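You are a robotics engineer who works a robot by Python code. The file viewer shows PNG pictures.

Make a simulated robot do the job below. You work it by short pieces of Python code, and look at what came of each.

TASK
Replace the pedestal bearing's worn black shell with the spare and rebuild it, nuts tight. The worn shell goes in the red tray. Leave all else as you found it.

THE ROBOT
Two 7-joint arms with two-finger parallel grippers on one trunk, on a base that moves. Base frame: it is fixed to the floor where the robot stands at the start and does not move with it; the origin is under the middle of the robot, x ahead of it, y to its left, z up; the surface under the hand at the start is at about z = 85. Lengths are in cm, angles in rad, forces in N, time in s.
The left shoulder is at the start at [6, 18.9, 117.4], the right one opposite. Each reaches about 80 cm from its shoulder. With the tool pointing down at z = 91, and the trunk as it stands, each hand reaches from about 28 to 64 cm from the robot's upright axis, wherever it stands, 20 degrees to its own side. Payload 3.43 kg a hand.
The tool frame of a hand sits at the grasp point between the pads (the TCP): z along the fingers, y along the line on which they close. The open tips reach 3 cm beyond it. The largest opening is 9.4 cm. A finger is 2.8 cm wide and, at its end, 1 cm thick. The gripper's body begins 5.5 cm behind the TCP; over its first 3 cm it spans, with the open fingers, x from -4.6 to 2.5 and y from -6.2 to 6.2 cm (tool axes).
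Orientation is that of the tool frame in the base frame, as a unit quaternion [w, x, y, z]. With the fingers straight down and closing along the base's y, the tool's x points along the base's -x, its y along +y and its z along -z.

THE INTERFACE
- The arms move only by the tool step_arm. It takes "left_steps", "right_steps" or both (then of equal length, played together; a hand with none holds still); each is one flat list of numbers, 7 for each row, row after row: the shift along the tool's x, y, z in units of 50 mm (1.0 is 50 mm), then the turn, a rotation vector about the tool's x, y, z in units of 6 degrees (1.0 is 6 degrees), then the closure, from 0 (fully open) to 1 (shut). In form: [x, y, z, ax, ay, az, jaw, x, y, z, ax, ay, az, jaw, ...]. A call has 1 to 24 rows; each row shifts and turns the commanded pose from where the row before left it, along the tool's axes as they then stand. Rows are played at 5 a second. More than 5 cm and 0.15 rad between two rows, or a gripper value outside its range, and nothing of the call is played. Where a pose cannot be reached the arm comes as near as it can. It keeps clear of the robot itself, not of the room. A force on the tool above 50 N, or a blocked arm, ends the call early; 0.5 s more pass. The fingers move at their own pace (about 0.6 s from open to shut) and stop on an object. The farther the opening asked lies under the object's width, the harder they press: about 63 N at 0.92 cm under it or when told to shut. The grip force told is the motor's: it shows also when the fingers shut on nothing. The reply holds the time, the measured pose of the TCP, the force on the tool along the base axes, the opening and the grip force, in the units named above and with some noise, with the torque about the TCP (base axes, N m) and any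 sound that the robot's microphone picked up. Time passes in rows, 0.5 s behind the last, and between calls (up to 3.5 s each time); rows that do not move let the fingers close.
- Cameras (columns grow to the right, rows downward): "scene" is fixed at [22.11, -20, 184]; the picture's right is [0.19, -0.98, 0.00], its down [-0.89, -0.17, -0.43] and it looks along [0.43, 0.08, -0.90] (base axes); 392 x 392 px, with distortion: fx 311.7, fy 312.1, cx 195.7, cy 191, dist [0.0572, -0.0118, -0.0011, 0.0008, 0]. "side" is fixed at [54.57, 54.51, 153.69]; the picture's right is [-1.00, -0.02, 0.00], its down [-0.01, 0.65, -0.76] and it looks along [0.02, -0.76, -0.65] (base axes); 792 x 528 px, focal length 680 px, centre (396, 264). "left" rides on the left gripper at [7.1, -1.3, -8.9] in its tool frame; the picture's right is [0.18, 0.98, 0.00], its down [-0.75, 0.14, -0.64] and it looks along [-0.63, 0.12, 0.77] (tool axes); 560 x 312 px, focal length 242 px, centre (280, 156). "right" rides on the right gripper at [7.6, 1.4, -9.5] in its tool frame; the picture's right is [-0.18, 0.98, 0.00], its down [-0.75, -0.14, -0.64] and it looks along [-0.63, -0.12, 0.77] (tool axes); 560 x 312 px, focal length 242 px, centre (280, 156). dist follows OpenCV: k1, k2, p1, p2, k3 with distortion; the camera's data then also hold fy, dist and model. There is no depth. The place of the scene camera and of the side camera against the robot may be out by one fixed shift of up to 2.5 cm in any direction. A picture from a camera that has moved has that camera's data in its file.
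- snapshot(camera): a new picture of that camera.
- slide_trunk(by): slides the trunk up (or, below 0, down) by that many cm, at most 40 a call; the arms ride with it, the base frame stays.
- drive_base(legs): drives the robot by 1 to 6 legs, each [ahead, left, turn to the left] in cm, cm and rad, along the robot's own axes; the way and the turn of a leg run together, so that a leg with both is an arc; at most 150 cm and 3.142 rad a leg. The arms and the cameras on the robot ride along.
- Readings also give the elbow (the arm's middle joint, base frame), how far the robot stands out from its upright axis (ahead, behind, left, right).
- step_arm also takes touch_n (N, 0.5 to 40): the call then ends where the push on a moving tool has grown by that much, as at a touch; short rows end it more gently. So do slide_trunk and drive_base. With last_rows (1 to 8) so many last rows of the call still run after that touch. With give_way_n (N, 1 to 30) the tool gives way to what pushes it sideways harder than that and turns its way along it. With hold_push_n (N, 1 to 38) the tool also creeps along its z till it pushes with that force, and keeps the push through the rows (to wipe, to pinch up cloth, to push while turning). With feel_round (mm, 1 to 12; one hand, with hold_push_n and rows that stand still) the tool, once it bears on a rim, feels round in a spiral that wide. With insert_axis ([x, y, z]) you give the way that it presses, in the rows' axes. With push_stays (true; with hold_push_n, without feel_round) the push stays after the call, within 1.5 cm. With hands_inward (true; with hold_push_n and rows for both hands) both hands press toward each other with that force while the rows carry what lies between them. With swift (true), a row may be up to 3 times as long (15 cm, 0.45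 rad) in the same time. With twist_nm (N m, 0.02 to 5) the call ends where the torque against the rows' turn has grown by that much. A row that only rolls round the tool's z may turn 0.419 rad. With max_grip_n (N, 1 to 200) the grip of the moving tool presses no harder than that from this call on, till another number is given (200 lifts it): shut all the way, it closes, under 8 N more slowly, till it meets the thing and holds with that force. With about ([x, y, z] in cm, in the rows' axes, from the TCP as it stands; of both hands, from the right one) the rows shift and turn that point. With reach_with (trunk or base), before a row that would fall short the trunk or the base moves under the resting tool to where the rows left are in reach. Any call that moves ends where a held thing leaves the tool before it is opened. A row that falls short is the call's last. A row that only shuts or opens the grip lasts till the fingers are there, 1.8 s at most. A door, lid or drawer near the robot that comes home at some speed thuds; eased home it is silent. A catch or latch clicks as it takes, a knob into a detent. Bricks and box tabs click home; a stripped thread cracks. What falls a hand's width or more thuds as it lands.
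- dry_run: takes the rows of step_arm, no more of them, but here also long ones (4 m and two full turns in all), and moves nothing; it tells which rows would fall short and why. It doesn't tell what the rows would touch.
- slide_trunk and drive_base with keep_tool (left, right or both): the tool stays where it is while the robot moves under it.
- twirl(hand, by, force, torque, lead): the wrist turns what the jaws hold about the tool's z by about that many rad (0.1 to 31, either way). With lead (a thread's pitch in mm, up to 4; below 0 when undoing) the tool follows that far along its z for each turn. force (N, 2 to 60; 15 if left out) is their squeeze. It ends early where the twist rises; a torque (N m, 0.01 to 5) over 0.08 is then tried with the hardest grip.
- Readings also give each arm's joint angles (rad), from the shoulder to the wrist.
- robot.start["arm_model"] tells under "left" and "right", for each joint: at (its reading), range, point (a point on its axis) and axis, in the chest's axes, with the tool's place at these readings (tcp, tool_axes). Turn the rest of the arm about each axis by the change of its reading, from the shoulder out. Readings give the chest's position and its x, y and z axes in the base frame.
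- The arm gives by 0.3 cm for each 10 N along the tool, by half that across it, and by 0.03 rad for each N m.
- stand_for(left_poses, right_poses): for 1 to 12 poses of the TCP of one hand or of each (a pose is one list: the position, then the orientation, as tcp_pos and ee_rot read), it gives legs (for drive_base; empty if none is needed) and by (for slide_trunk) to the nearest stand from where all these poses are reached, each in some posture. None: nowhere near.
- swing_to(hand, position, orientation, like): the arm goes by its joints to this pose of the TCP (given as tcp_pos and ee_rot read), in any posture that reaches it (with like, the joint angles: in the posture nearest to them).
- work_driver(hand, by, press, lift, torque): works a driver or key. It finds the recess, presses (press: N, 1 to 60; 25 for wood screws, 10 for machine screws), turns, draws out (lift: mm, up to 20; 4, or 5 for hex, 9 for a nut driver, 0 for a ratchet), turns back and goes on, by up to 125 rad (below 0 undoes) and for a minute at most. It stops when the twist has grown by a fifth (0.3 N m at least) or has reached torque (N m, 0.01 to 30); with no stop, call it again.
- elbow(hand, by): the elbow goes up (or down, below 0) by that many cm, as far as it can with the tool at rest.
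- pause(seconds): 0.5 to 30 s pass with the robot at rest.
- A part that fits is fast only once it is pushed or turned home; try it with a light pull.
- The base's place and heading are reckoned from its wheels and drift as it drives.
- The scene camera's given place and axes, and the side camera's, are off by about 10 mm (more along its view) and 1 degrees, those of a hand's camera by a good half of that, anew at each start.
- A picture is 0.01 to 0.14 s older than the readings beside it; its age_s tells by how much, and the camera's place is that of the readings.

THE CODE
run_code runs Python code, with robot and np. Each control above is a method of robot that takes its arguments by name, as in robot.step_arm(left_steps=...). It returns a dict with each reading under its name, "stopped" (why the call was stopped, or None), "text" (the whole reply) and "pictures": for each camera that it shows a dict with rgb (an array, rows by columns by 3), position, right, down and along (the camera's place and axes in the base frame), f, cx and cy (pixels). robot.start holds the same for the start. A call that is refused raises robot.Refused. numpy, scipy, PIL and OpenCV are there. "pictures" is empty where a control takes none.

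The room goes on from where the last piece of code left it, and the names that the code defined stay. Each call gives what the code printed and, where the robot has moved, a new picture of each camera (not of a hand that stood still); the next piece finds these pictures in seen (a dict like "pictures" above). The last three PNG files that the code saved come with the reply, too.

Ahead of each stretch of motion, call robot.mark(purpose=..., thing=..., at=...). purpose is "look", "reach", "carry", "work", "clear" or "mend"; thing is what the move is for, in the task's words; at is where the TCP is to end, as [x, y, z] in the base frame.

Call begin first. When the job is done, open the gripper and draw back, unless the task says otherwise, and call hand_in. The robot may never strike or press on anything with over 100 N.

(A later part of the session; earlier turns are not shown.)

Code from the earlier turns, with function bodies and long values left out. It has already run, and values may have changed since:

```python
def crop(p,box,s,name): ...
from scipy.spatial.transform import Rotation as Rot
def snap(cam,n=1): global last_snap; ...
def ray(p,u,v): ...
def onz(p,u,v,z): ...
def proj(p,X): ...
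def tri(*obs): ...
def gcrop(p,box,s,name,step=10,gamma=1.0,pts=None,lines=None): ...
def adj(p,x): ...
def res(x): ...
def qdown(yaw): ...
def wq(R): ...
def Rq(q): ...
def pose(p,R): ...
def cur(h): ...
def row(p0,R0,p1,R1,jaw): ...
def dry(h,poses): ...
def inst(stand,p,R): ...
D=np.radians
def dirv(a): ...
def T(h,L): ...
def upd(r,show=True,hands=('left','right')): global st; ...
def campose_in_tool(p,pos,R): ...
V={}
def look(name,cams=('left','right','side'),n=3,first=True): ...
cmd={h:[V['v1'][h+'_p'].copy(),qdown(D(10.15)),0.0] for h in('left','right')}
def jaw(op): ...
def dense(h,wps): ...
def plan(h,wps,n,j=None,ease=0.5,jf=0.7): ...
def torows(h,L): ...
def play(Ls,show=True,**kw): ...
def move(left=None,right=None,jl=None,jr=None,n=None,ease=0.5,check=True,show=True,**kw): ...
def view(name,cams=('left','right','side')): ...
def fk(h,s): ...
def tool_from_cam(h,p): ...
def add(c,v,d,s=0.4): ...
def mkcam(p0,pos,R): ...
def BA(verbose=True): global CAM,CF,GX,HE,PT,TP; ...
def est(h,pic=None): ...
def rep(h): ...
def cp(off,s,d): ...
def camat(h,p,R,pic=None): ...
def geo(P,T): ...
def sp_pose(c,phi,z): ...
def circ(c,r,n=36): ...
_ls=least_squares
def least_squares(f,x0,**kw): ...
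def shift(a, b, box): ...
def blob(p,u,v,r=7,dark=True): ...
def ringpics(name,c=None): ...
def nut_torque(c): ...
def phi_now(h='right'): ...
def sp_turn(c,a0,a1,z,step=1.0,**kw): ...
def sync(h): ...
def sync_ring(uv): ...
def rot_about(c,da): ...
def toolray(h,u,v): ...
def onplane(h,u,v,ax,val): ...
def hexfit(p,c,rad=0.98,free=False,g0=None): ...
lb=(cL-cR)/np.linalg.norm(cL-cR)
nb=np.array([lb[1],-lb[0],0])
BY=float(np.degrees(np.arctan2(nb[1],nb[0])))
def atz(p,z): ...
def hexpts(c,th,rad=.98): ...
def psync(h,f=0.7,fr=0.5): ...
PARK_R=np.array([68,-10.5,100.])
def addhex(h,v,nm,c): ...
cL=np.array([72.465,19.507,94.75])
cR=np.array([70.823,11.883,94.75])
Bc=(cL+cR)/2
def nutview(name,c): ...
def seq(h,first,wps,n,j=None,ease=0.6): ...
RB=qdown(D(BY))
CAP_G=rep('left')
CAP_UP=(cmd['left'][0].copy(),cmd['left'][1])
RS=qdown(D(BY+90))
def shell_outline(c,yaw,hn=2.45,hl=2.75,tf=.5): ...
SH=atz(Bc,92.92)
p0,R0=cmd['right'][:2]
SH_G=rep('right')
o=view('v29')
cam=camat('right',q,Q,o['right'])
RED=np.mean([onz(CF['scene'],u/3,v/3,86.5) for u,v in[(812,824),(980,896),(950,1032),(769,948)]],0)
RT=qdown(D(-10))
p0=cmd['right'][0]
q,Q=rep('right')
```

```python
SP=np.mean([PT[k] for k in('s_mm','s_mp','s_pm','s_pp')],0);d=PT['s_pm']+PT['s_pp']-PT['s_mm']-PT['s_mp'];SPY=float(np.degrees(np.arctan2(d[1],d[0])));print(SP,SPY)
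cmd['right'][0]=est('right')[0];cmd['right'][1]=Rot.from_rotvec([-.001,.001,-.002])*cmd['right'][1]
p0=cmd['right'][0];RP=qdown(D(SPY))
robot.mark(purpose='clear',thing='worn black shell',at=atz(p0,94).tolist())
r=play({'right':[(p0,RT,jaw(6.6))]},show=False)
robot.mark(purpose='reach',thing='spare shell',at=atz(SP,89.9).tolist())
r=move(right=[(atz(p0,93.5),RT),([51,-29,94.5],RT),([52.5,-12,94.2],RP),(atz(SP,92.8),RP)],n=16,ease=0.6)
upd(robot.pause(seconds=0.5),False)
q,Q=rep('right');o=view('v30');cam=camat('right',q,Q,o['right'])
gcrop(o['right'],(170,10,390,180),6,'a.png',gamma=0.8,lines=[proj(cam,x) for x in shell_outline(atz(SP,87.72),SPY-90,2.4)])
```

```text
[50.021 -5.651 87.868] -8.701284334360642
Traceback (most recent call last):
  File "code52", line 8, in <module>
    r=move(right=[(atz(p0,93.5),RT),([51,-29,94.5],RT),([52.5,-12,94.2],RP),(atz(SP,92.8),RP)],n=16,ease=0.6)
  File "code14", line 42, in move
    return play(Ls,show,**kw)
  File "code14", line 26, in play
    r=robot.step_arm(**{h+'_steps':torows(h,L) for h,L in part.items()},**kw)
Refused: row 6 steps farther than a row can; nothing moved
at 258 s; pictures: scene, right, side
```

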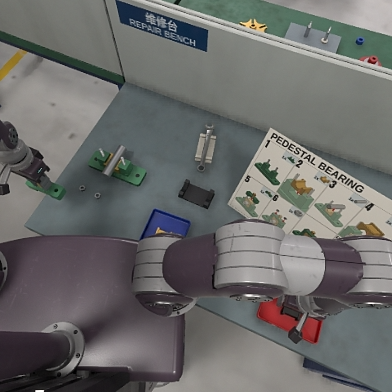

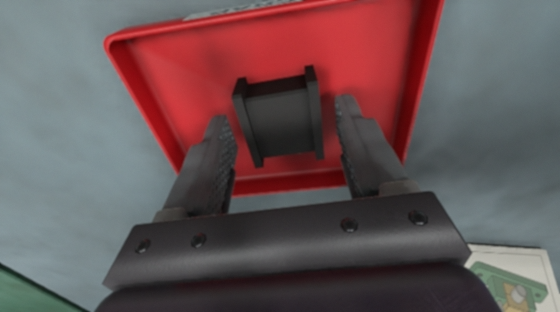

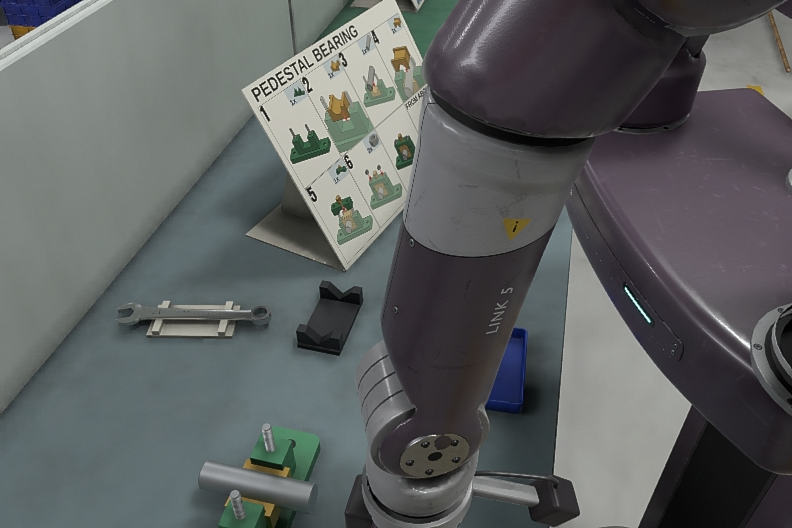

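```python
r=move(right=[(atz(p0,93.5),RT),([51,-29,94.5],RT),([52.5,-12,94.2],RP),(atz(SP,92.8),RP)],n=22,ease=0.6)
upd(robot.pause(seconds=0.5),False)
q,Q=rep('right');o=view('v30');cam=camat('right',q,Q,o['right'])
gcrop(o['right'],(170,10,390,180),6,'a.png',gamma=0.8,lines=[proj(cam,x) for x in shell_outline(atz(SP,87.72),SPY-90,2.4)])
```

```text
t 262.9 stopped: None
  right [50.1  -5.71 93.14] yaw -8.8 z [-0.004 -0.002] F [-1.0, 0.6, 1.6] T [-0.01, -0.01, 0.01] open 6.59 grip 0.0
  > right joints allow a turn about the tool's z of: [2.269, -3.491]
   meas-cmd right [ 0.079 -0.059  0.34 ] [-0.002  0.004 -0.002]
  est right [50.065 -5.646 93.033] est-cmd [0.044 0.005 0.233] [-0.001  0.003 -0.003]
at 263 s; pictures: scene, right, side, a.png
```

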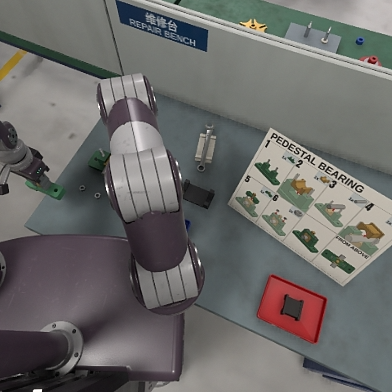

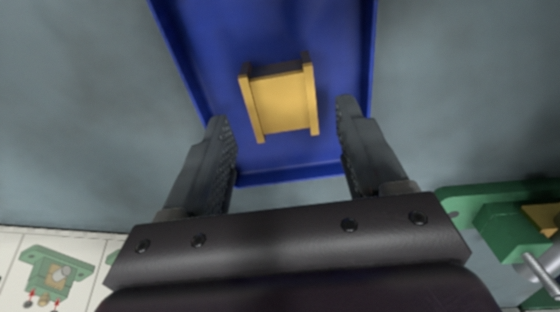

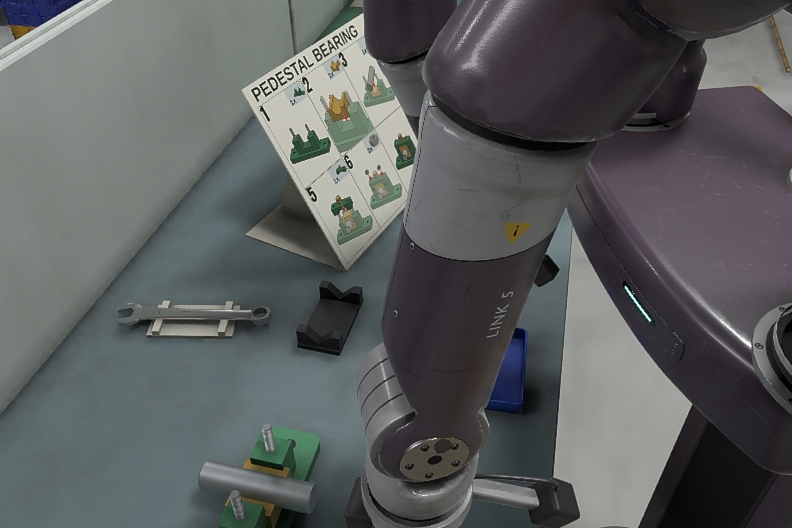

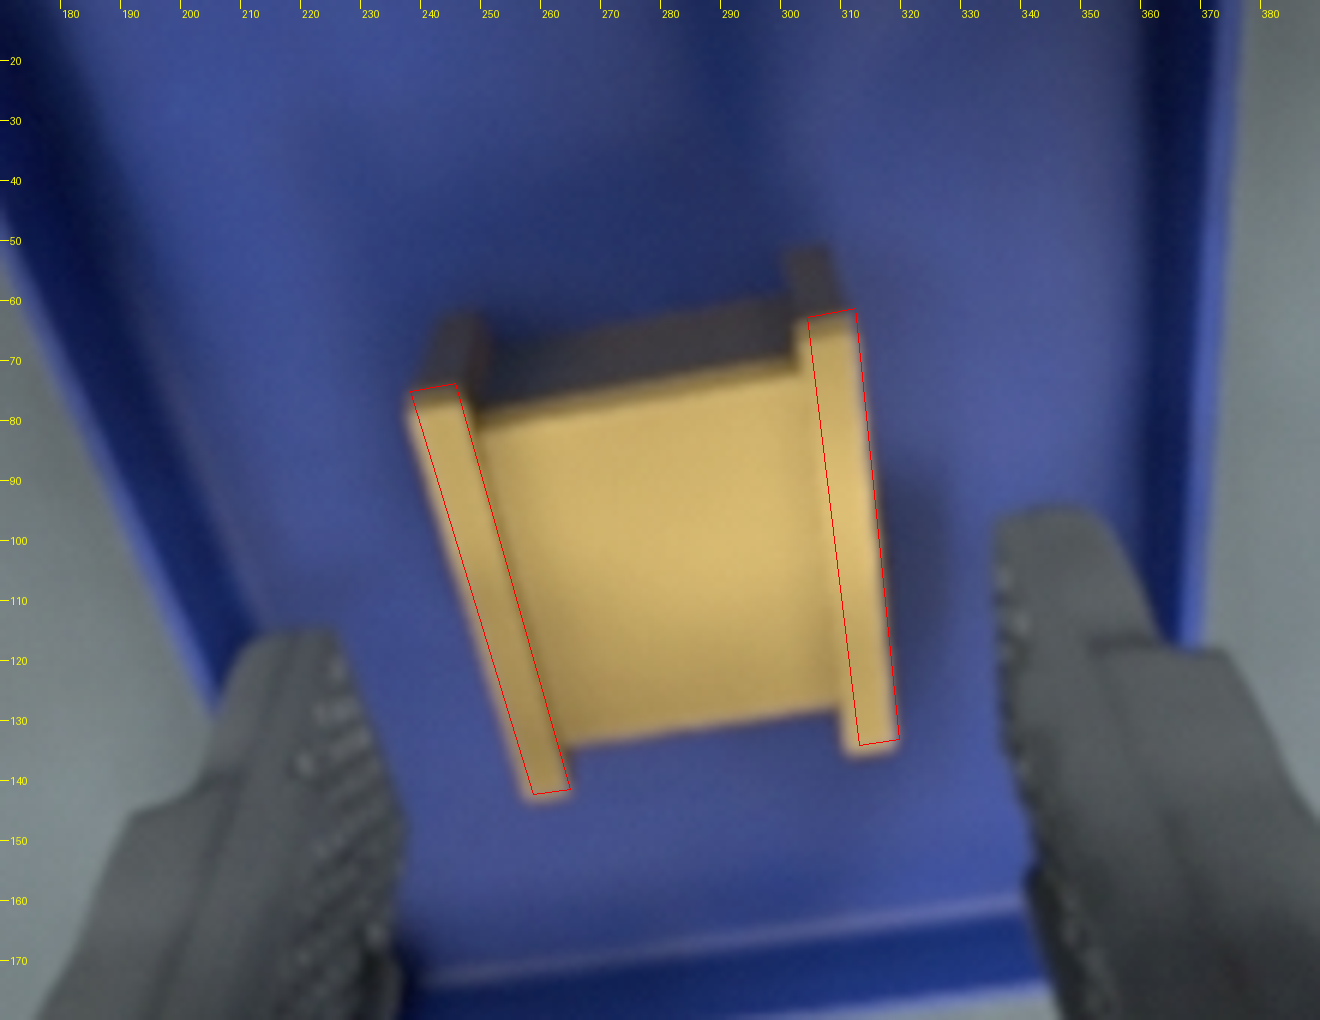

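```python
psync('right',.7,.4);G=atz(SP,89.9)+[.07,-.06,0];RP=qdown(D(SPY-0.3))
r=move(right=[(G,RP)],n=5,ease=0.6,show=False)
r=play({'right':[(G,RP,jaw(5.4)),(G,RP,1.0)]},max_grip_n=45)
q,Q=rep('right');o=view('v31')
gcrop(o['right'],(190,10,370,200),5,'a.png',gamma=0.8)
a=np.asarray(o['right']['rgb']).astype(float);b=255*(np.asarray(V['v29']['right']['rgb'])/255.)**.5
gcrop((.35*a+.65*b).astype(np.uint8),(220,55,340,180),8,'b.png')
```

```text
t 266.7 stopped: None
  right [50.26 -5.81 89.93] yaw -9.1 z [0. 0.] F [0.4, -1.2, 1.9] T [0.0, -0.06, 0.01] open 4.77 grip 37.7
  > right joints allow a turn about the tool's z of: [2.269, -3.491]
   meas-cmd right [ 0.169 -0.099  0.03 ] [ 0.     0.    -0.001]
  est right [50.228 -5.779 89.844] est-cmd [ 0.137 -0.067 -0.056] [-0. -0. -0.]
at 267 s; pictures: scene, right, side, a.png, b.png
```

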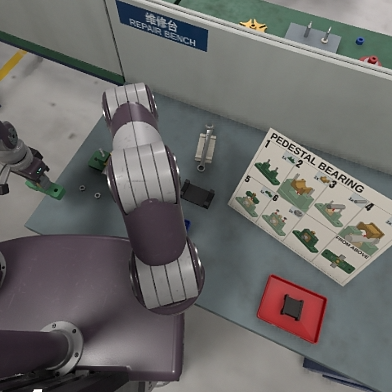

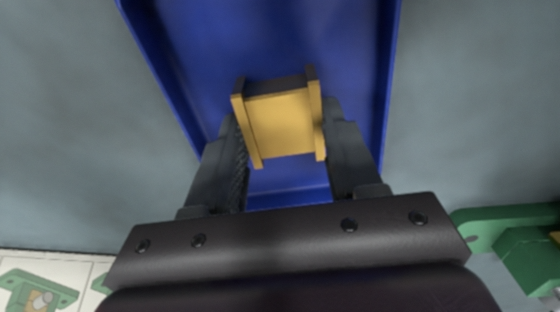

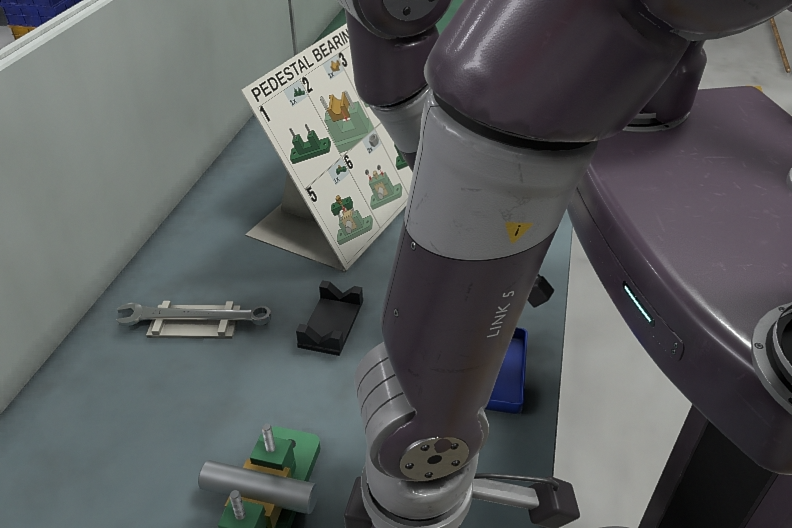

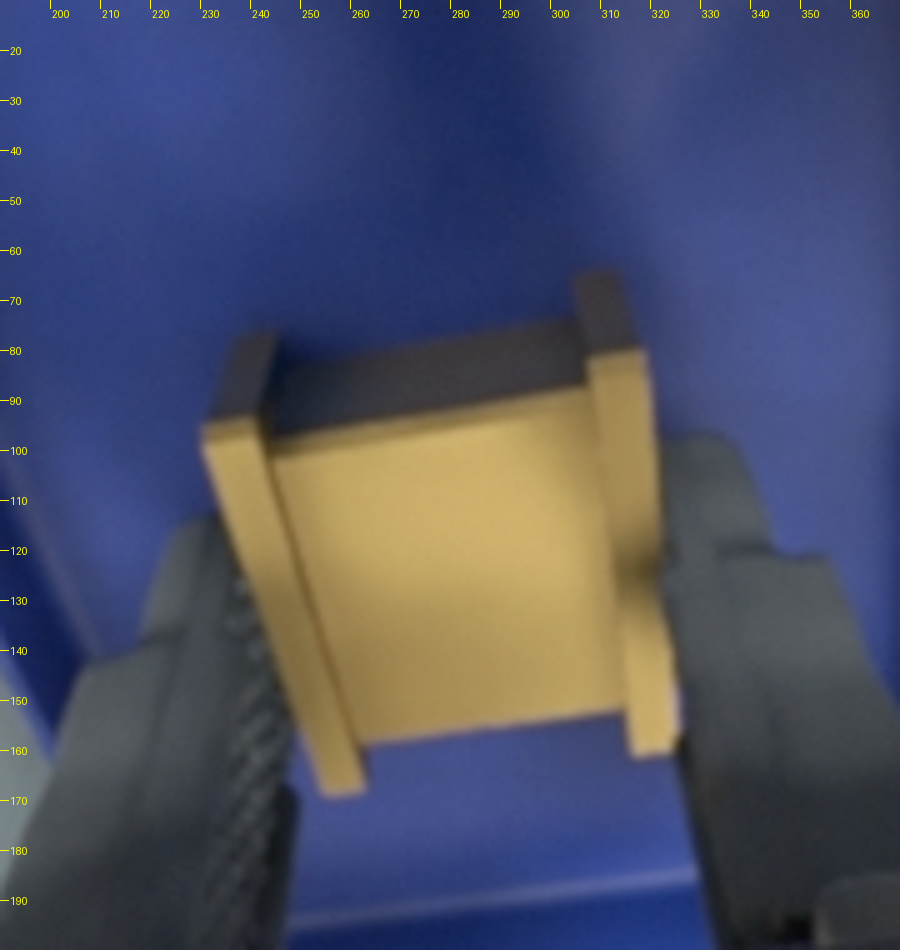

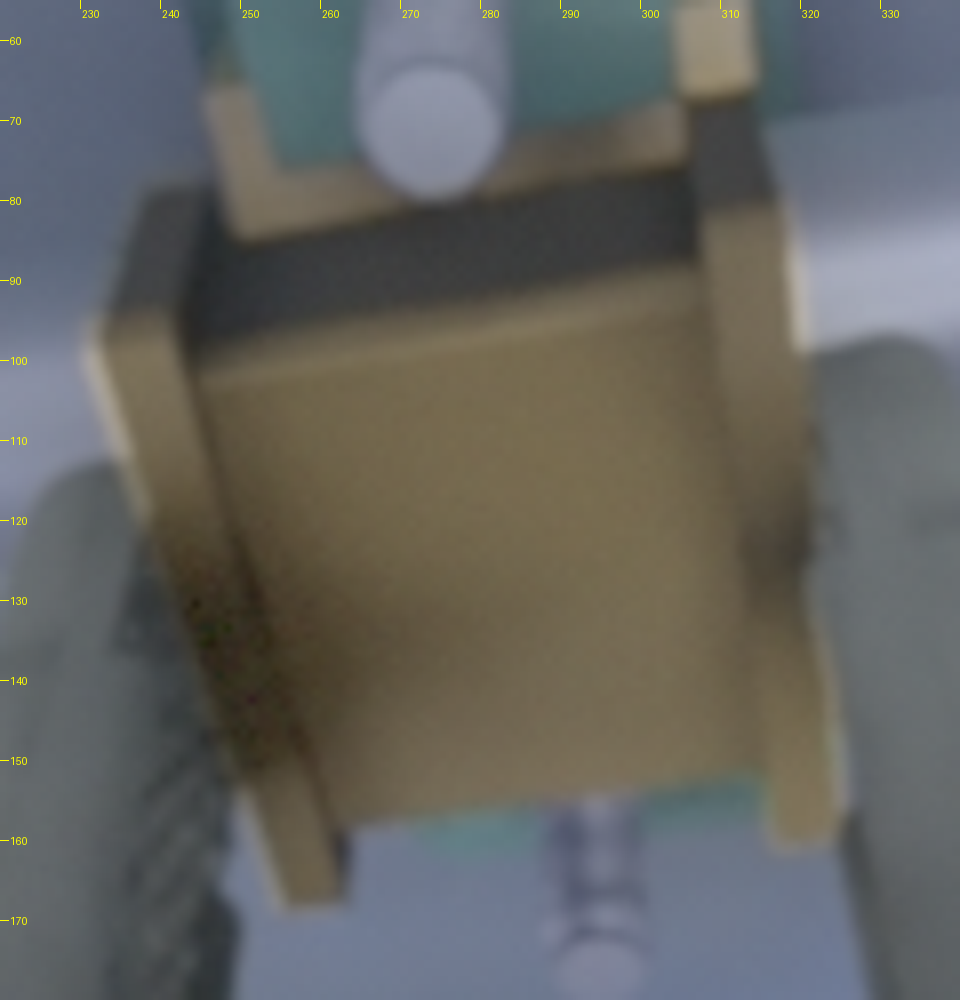

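```python
TG=SH_G[0]+.08*lb-.03*nb;RS2=qdown(D(77.9))
robot.mark(purpose='carry',thing='spare shell',at=atz(TG,95.05).tolist())
psync('right',.7,.3)
r=move(right=[(atz(G,93.5)+[.3,0,0],RP),([61,4,99.8],qdown(D(35))),(atz(TG,101.3)-1.5*nb-.5*lb,qdown(D(75))),(atz(TG,99.8),RS2),(atz(TG,97.3),RS2)],n=22,ease=0.6)
upd(robot.pause(seconds=0.5),False)
q,Q=rep('right');o=view('v32')
gcrop(o['right'],(190,10,370,200),5,'a.png',gamma=0.8)
gcrop(o['side'],(180,385,330,528),7,'c.png',gamma=.8)
```

```text
t 271.7 stopped: None
  right [71.44 15.8  97.32] yaw 78.1 z [0.003 0.003] F [0.2, 0.3, -4.0] T [-0.03, 0.01, -0.02] open 4.77 grip 37.8
  > right joints allow a turn about the tool's z of: [3.665, -2.269]
   meas-cmd right [-0.209 -0.002  0.02 ] [ 0.003 -0.003  0.003]
  est right [71.516 15.9   97.361] est-cmd [-0.133  0.098  0.061] [ 0.002 -0.001  0.002]
at 272 s; pictures: scene, right, side, a.png, c.png
```

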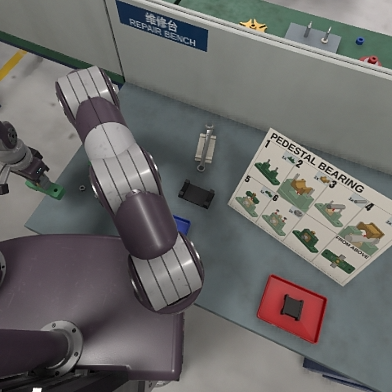

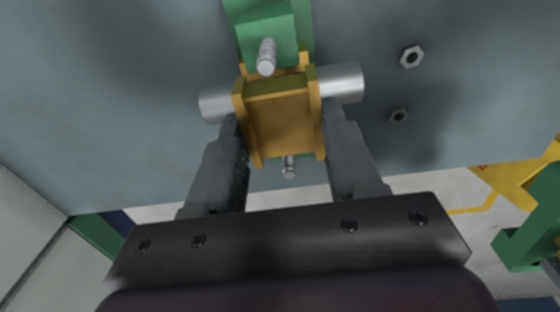

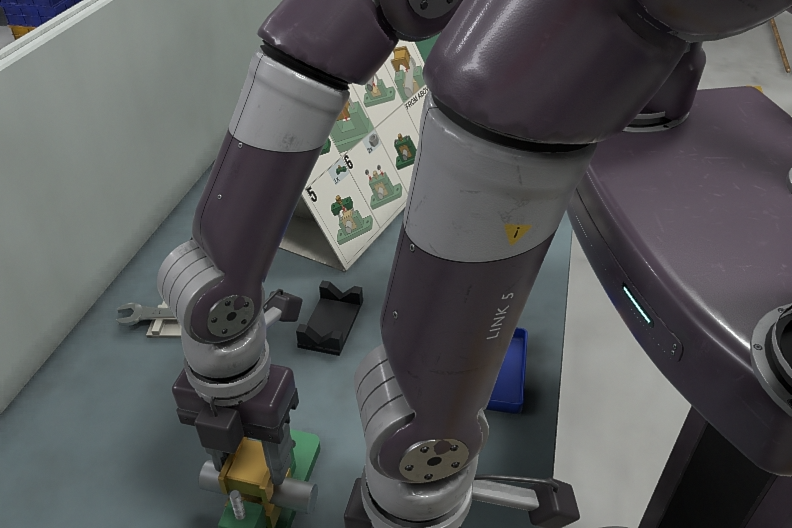

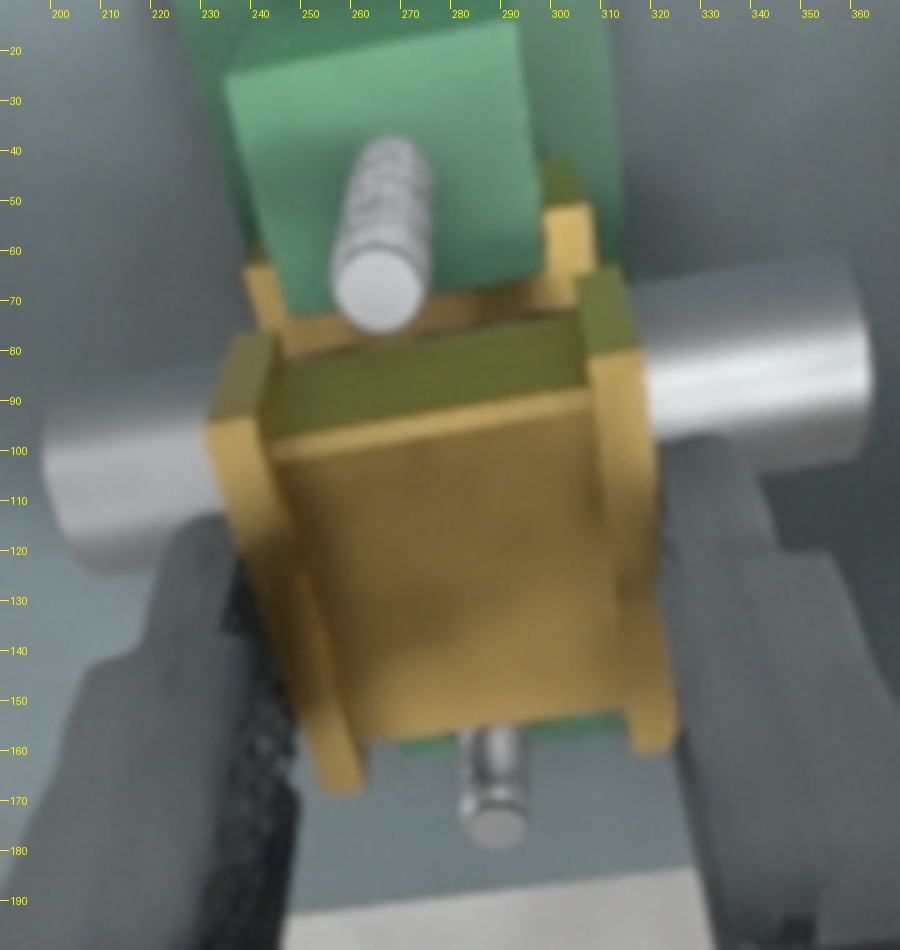

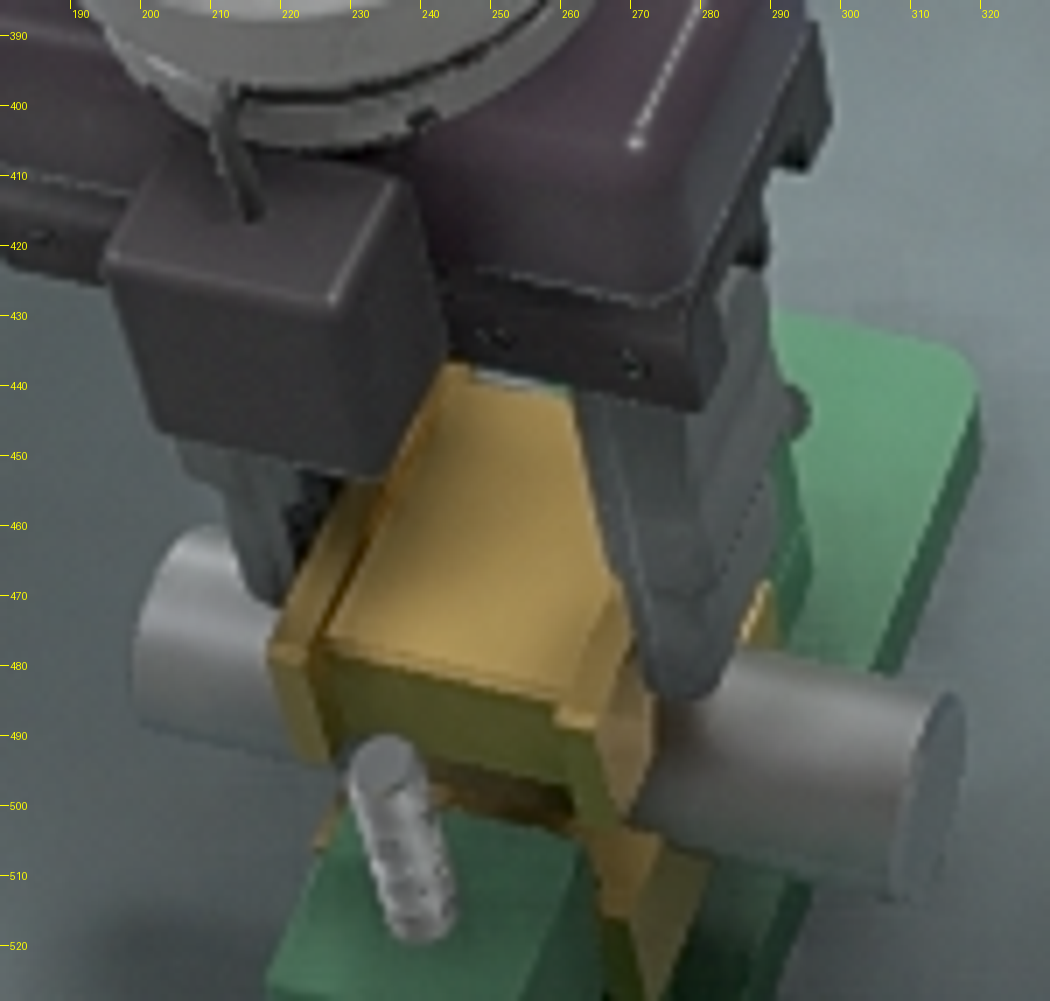

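```python
cg=camat('right',*SH_G)
PED=np.array([onz(cg,*uv,z) for uv,z in[((233.5,37.5),91.95),((299.2,24.6),91.95),((269.6,89.2),95.15),((247.5,90.7),91.95),((305.5,81),91.95)]])
print((PED-Bc)@nb,(PED-Bc)@lb)
def locate(h,X,uv,q,Q,sz=0.06):
    f=lambda d:np.r_[(proj(camat(h,q+d,Q),X)-np.array(uv)).ravel()/.4,d[2]/sz]
    s=_ls(f,np.zeros(3));print('   res',np.round(s.fun*.4,1));return q+s.x
q29=np.array([71.77,15.531,97.554]);print(locate('right',PED,[(242.3,29.4),(299.7,18),(274,71.5),(254.8,75.8),(304,67.3)],q29,V['v29']['right_R'])-q29)
qq=locate('right',PED,[(234.8,25.4),(293,14.4),(265.8,68.2),(248.4,73.6),(298.3,64.4)],q,Q);print(qq,qq-q)
bot=qq+Q.apply([0,0,4.6]);tb=TG+SH_G[1].apply([0,0,4.6]);print('offset n,l',(bot-tb)@nb,(bot-tb)@lb)
# bottom edge of the spare and of the worn shell, in the tool
for nm,uvs,z in(('worn',[(237.8,78.6),(246,77.8),(306,67.2),(314.6,66.2)],4.7),('spare',[(237,76.4),(245.6,75.6),(305,64.4),(314.4,63.2)],4.6)):
    print(nm,np.array([onplane('right',*uv,2,z) for uv in uvs]).T[:2])
```

```text
[ 1.577 -1.764 -0.057  1.647 -1.733] [-5.434 -5.406 -3.793 -2.543 -2.51 ]
   res [ 0.5 -0.4 -0.6 -0.2  0.2 -0.3 -0.9  0.7  0.7  0.4  0.4]
[-0.027  0.009  0.059]
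   res [ 0.3 -0.2 -0.5 -0.7  0.6  0.2 -1.1  0.3  0.5  0.6  0.7]
[71.449 15.871 97.459] [-0.066 -0.029  0.098]
offset n,l -0.2076966222778255 0.05074133171046746
worn [[ 2.798  2.754  2.729  2.695]
 [-2.363 -1.844  1.918  2.437]]
spare [[ 2.978  2.93   2.944  2.912]
 [-2.345 -1.808  1.875  2.434]]
at 272 s; pictures: none, as the robot has not moved
```

```python
p0,R0=cmd['right'][:2];d=.17*nb+.02*lb
robot.mark(purpose='carry',thing='spare shell onto the shaft',at=atz(TG,95.0).tolist())
L=[(p0+d*f+[0,0,dz],R0,1.0) for f,dz in[(.7,-.15),(1,-.4),(1,-.6),(1,-.8),(1,-1.0),(1,-1.3),(1,-1.6),(1,-1.9),(1,-2.15),(1,-2.35),(1,-2.55),(1,-2.75)]]
r=play({'right':L},touch_n=7)
q,Q=rep('right');o=view('v33')
gcrop(o['right'],(190,10,370,200),5,'a.png',gamma=0.8)
gcrop(o['side'],(180,385,330,528),7,'c.png',gamma=.8,lines=[proj(CF['side'],x) for x in shell_outline(SH,BY,2.4)])
```

```text
t 275.2 stopped: stopped in row 12 (right hand): the force on the tool changed by as much as was asked; the commanded pose now lies on the row's line, as far along as the tool got
  right [71.58 15.95 94.98] yaw 78.1 z [0. 0.] F [-0.7, -1.9, -2.6] T [-0.11, 0.01, -0.03] open 4.77 grip 37.6
  > right joints allow a turn about the tool's z of: [3.665, -2.269]
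  > stopped in row 12 (right hand): the force on the tool changed by as much as was asked; the commanded pose now lies on the row's line, as far along as the tool got
   meas-cmd right [-0.239  0.164  0.43 ] [0.    0.    0.003]
  est right [71.63  15.945 95.016] est-cmd [-0.189  0.159  0.466] [ 0.001 -0.     0.002]
at 275 s; pictures: scene, right, side, a.png, c.png
```

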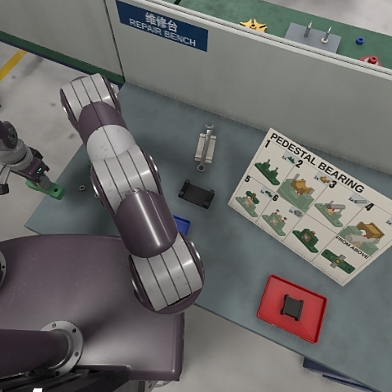

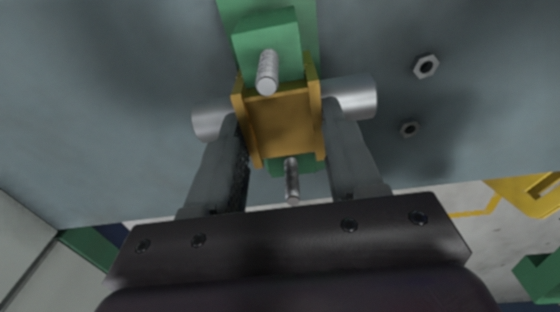

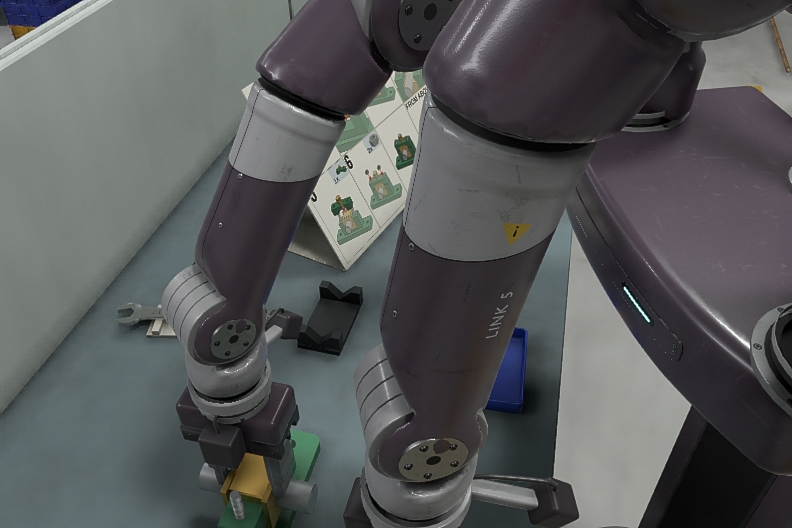

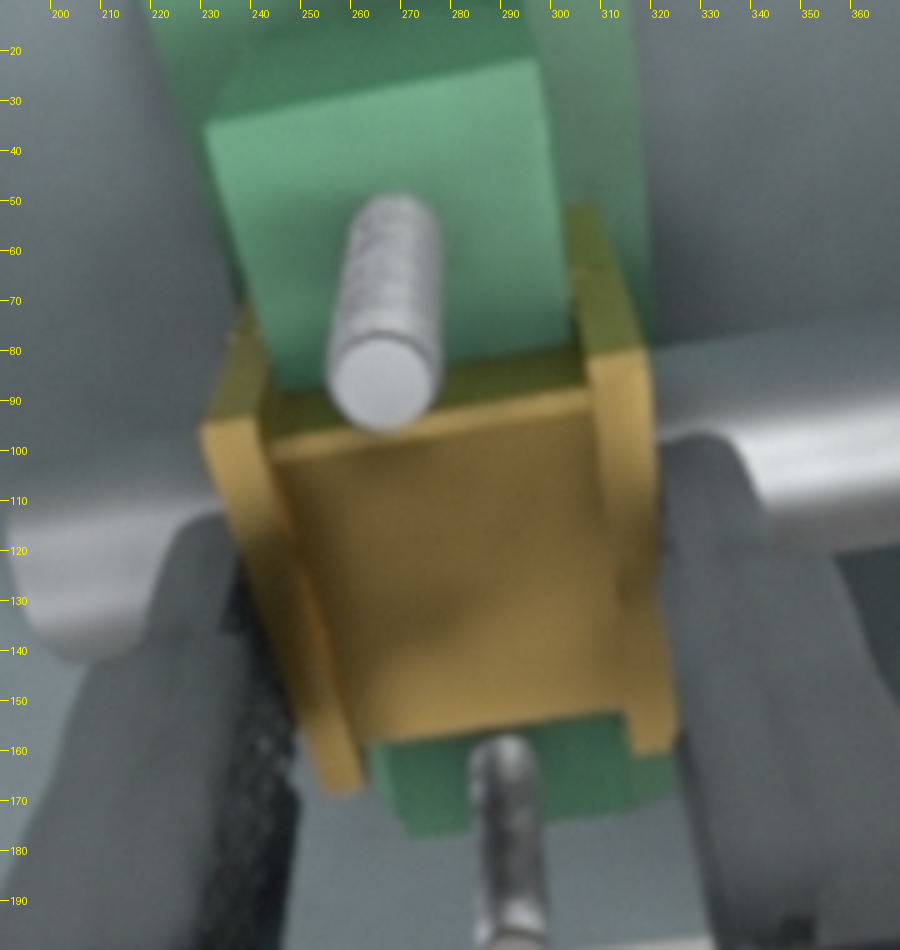

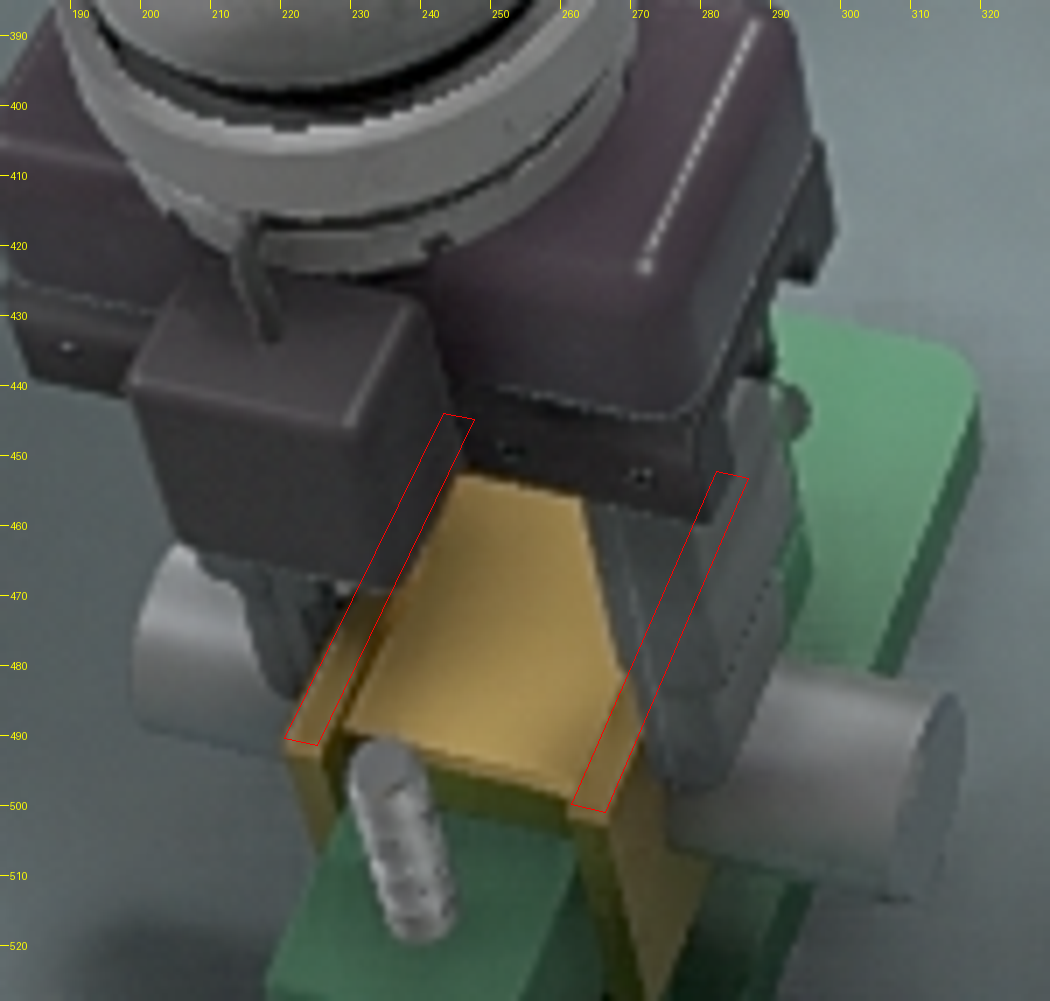

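```python
sync('right');p0,R0=cmd['right'][:2]
robot.mark(purpose='clear',thing='spare shell',at=PARK_R.tolist())
r=play({'right':[(p0,R0,jaw(6.4)),(p0+[0,0,1],R0,jaw(6.4)),(p0+[0,0,3],R0,jaw(6.4)),(p0+[0,-.3,5],R0,jaw(6.4))]},show=False,max_grip_n=200)
robot.mark(purpose='carry',thing='bearing cap',at=CAP_G[0].tolist())
tgt=CAP_UP[0]+[-.1,-.03,0]
r=move(left=[([69.5,17.5,103.3],RB),(tgt,CAP_UP[1])],right=[([70.5,8,101],qdown(D(74))),(PARK_R,qdown(D(60)))],n=13,ease=0.8)
upd(robot.pause(seconds=0.5),False)
q,Q=rep('left');o=view('v34');cam=camat('left',q,Q,o['left'])
gcrop(o['left'],(180,0,390,170),6,'a.png',gamma=0.8)
gcrop(V['cap_grip']['left'],(180,0,390,170),6,'b.png',gamma=0.8)
gcrop(o['side'],(180,385,330,528),7,'c.png',gamma=.8)
```

```text
t 280.4 stopped: None
  left [ 71.66  15.65 101.99] yaw -12.3 z [-0.002 -0.004] F [-0.3, 0.2, -6.1] T [0.0, 0.02, -0.01] open 2.34 grip 63.0
  right [ 68.11 -10.54 100.11] yaw 59.9 z [0.001 0.003] F [0.0, 1.0, 0.1] T [-0.02, 0.0, 0.02] open 6.38 grip 0.1
  > left joints allow a turn about the tool's z of: [2.967, -2.967]
  > right joints allow a turn about the tool's z of: [3.84, -1.92]
   meas-cmd left [-0.038 -0.054 -0.11 ] [-0.004  0.002 -0.004]
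   meas-cmd right [ 0.11 -0.04  0.11] [ 0.003 -0.001 -0.002]
  est left [ 71.658  15.667 102.041] est-cmd [-0.04  -0.037 -0.059] [-0.001  0.002 -0.004]
at 281 s; pictures: scene, right, left, side, a.png, b.png, c.png
```

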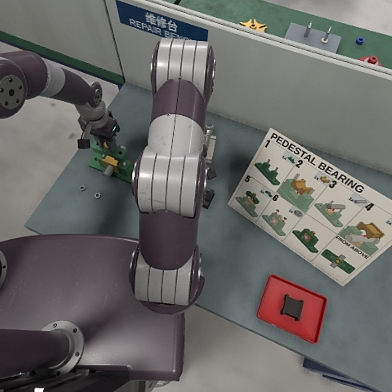

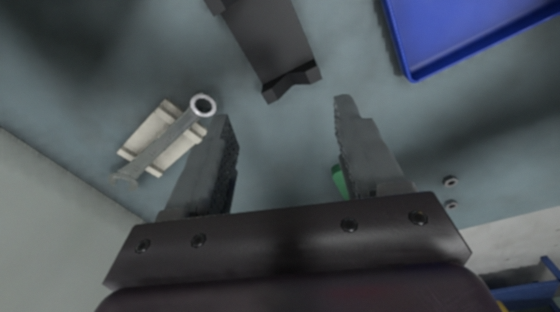

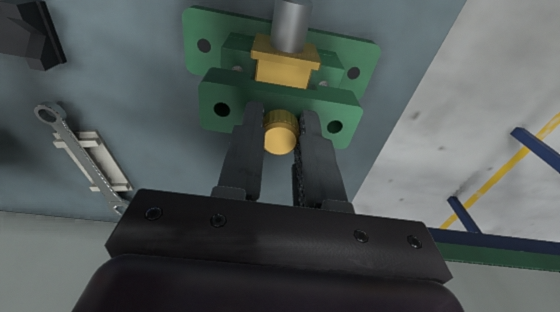

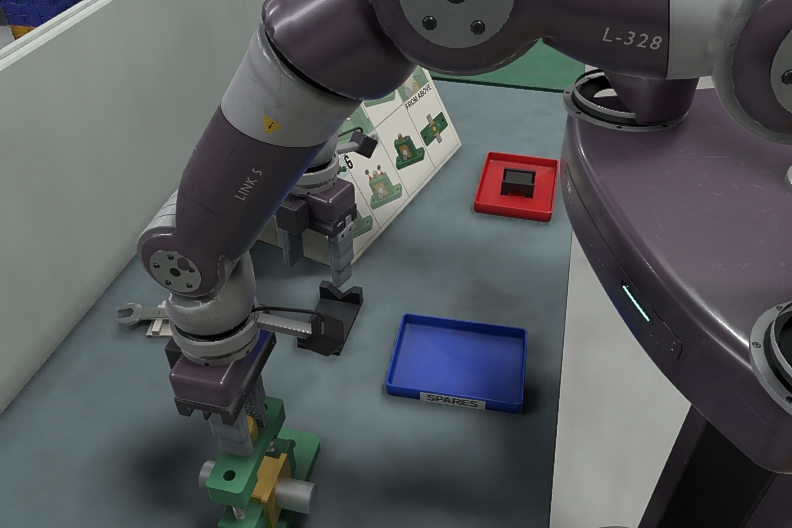

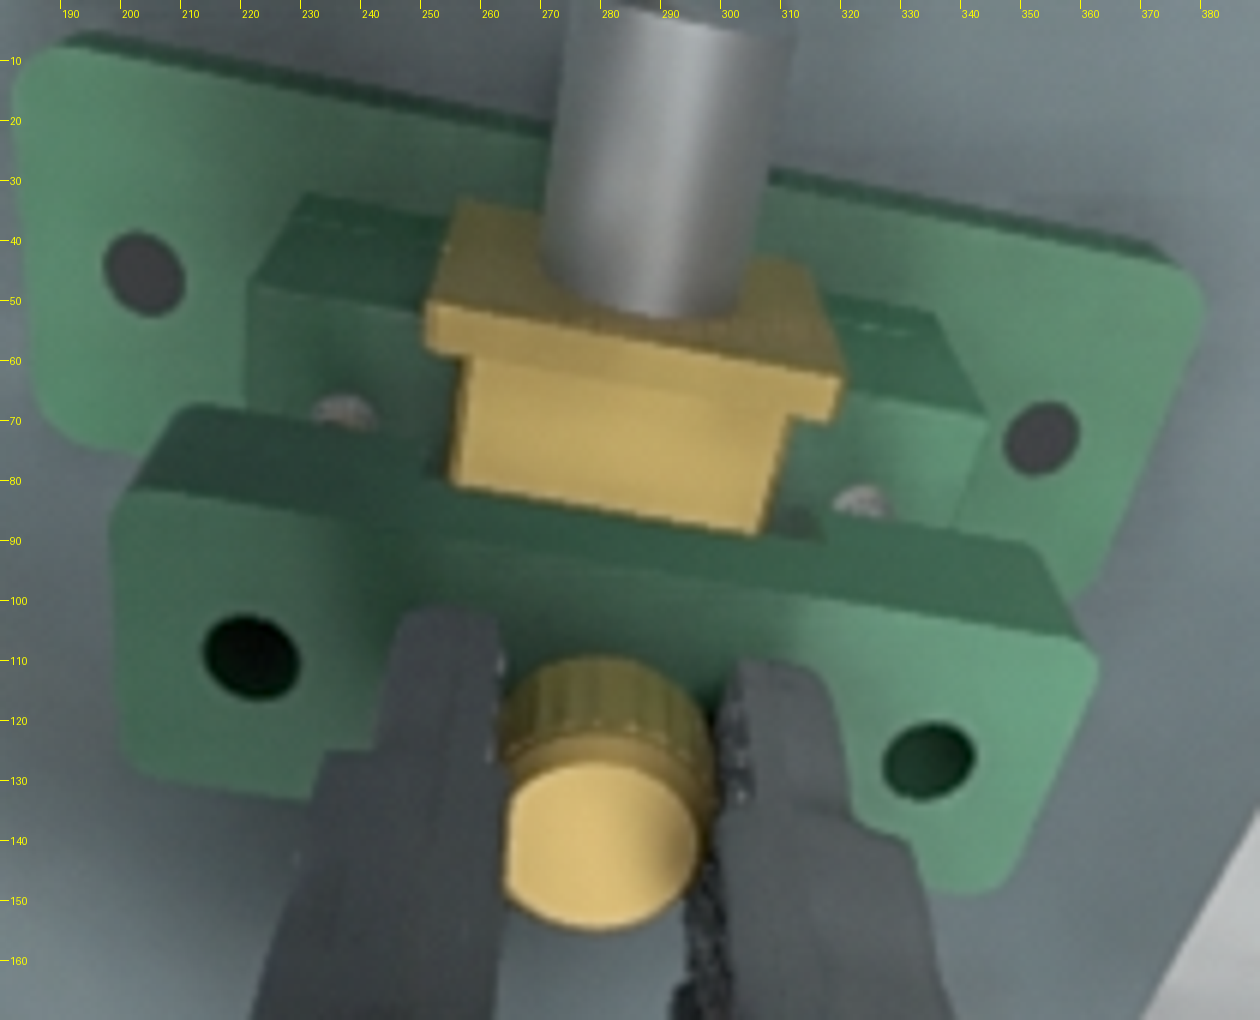

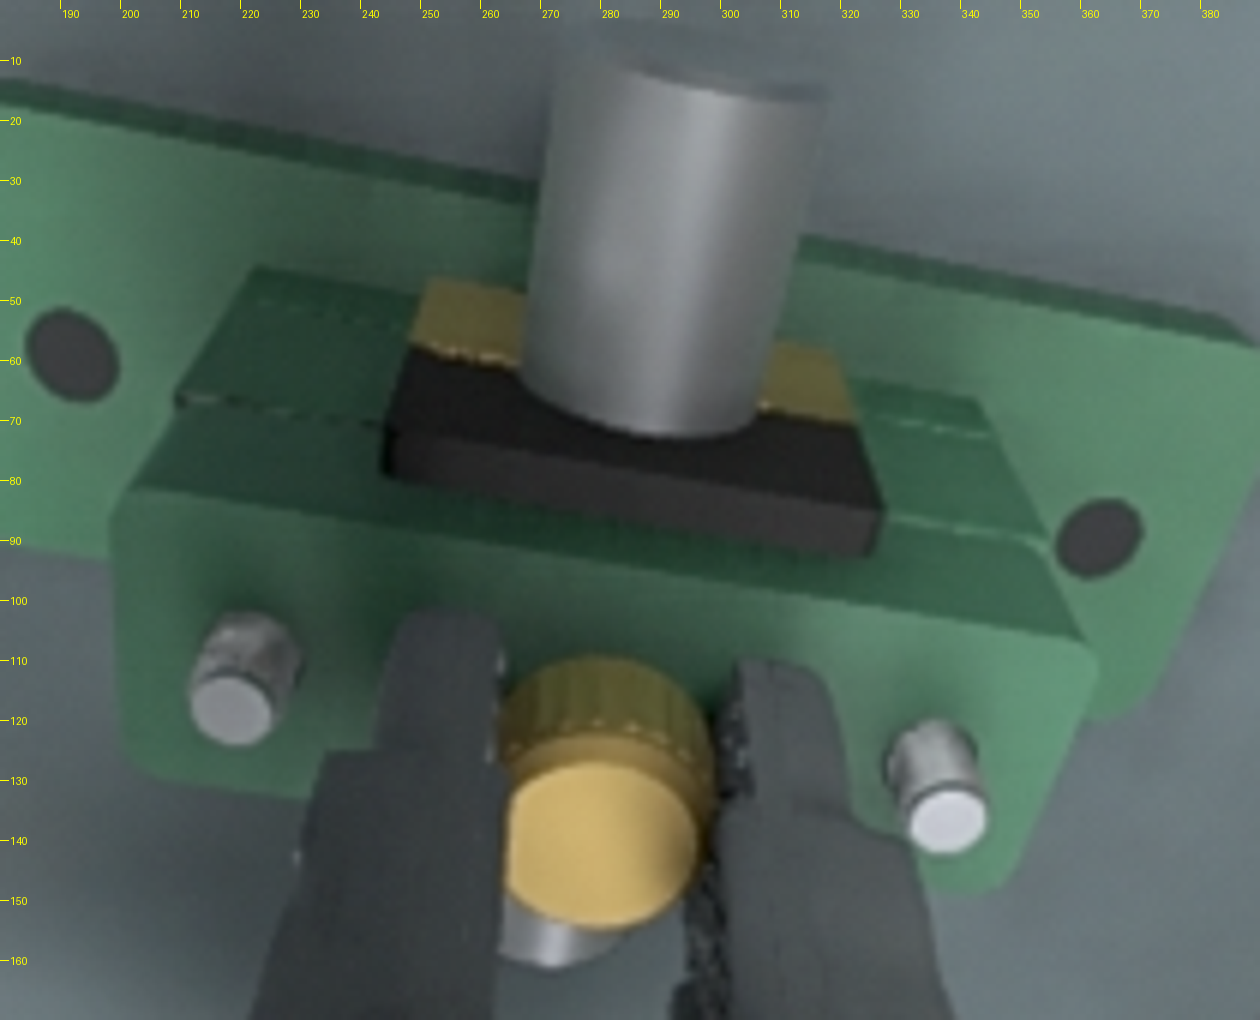

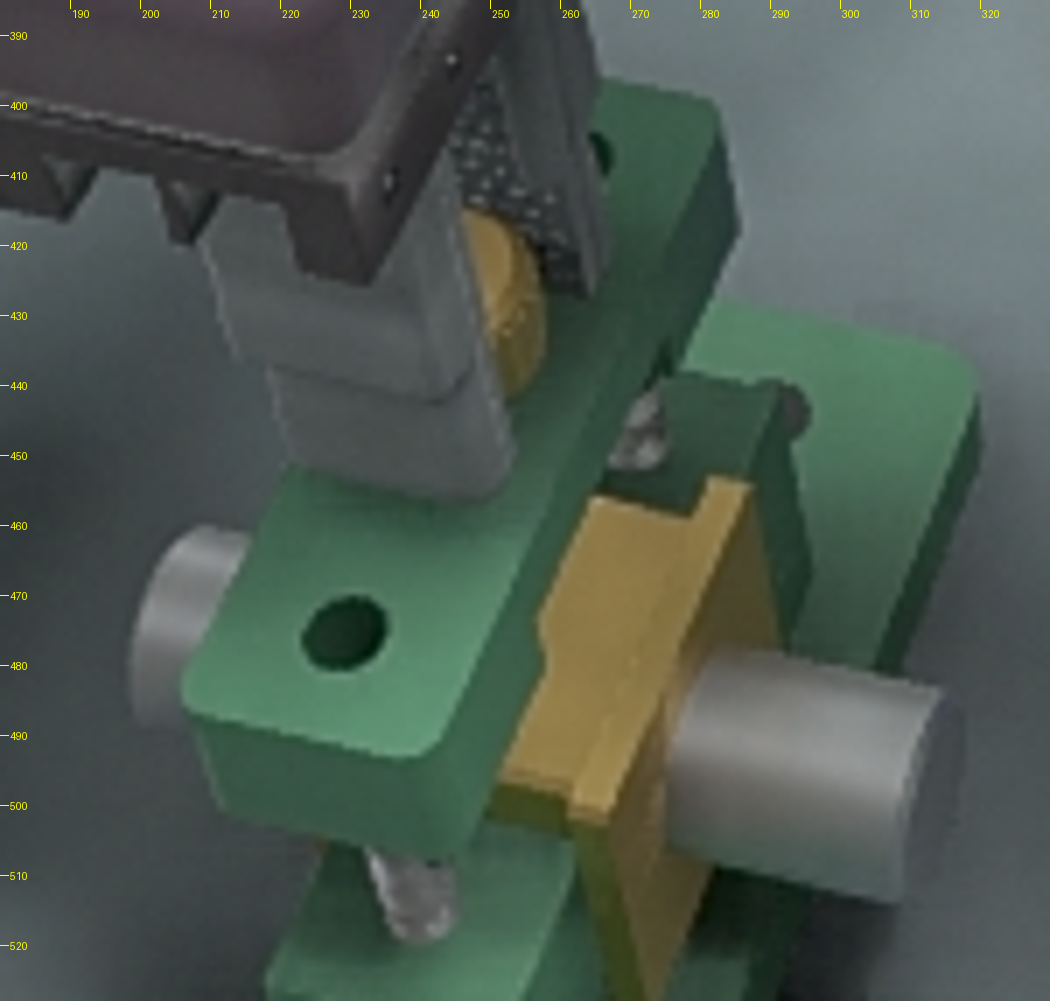

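```python
cg=camat('left',*CAP_G)
PEDL=np.array([onz(cg,*uv,z) for uv,z in[((192.2,59.2),86.46),((363.2,89.7),86.46),((208.8,66.7),91.95),((355.3,90.2),91.95)]])
qq=locate('left',PEDL,[(204,45.7),(353.7,73.2),(221.5,47),(345,69.3)],q,Q)
bot=qq+Q.apply([0,0,6]);tb=CAP_G[0]+CAP_G[1].apply([0,0,6]);print(qq,'offset n,l',(bot-tb)@nb,(bot-tb)@lb)
hl=onz(CF['side'],229.3,475.4,94.12+qq[2]-CAP_G[0][2]);sl=onz(CF['side'],234.9,494,95.1);print(hl,sl,(hl-sl)@nb,(hl-sl)@lb)
```

```text
res [ 0.1 -0.4  0.1 -0.1 -0.   0.9 -0.2 -0.6 -0.2]
[ 71.696  15.61  102.01 ] offset n,l 0.04264880287746454 -0.05898808523629074
[72.475 19.52  98.233] [72.468 19.508 95.1  ] 0.0041604006689903075 0.013261848051648602
at 281 s; pictures: none, as the robot has not moved
```

```python
p0,R0=cmd['left'][:2];d=-.03*nb+.01*lb
L=[(p0+d+[0,0,-dz],R0,1.0) for dz in[.35,.7,.9,1.1,1.3,1.6,2,2.4,2.8,3.2,3.5,3.8,4.0,4.2,4.4,4.6]]
r=play({'left':L},touch_n=9)
q,Q=rep('left');o=view('v35')
gcrop(o['left'],(180,0,390,170),6,'a.png',gamma=0.8)
gcrop(o['side'],(180,385,330,528),7,'c.png',gamma=.8)
```

```text
t 283.7 stopped: stopped in row 11 (left hand): the force on the tool changed by as much as was asked; the commanded pose now lies on the row's line, as far along as the tool got
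  left [71.73 15.7  99.39] yaw -12.4 z [-0.002 -0.004] F [-0.7, 1.2, -4.5] T [0.02, 0.03, -0.03] open 2.34 grip 62.8
  > left joints allow a turn about the tool's z of: [2.967, -2.967]
  > stopped in row 11 (left hand): the force on the tool changed by as much as was asked; the commanded pose now lies on the row's line, as far along as the tool got
   meas-cmd left [ 0.06  -0.021  1.89 ] [-0.004  0.002 -0.006]
  est left [71.756 15.673 99.346] est-cmd [ 0.086 -0.047  1.846] [-0.002  0.004 -0.006]
at 284 s; pictures: scene, left, side, a.png, c.png
```

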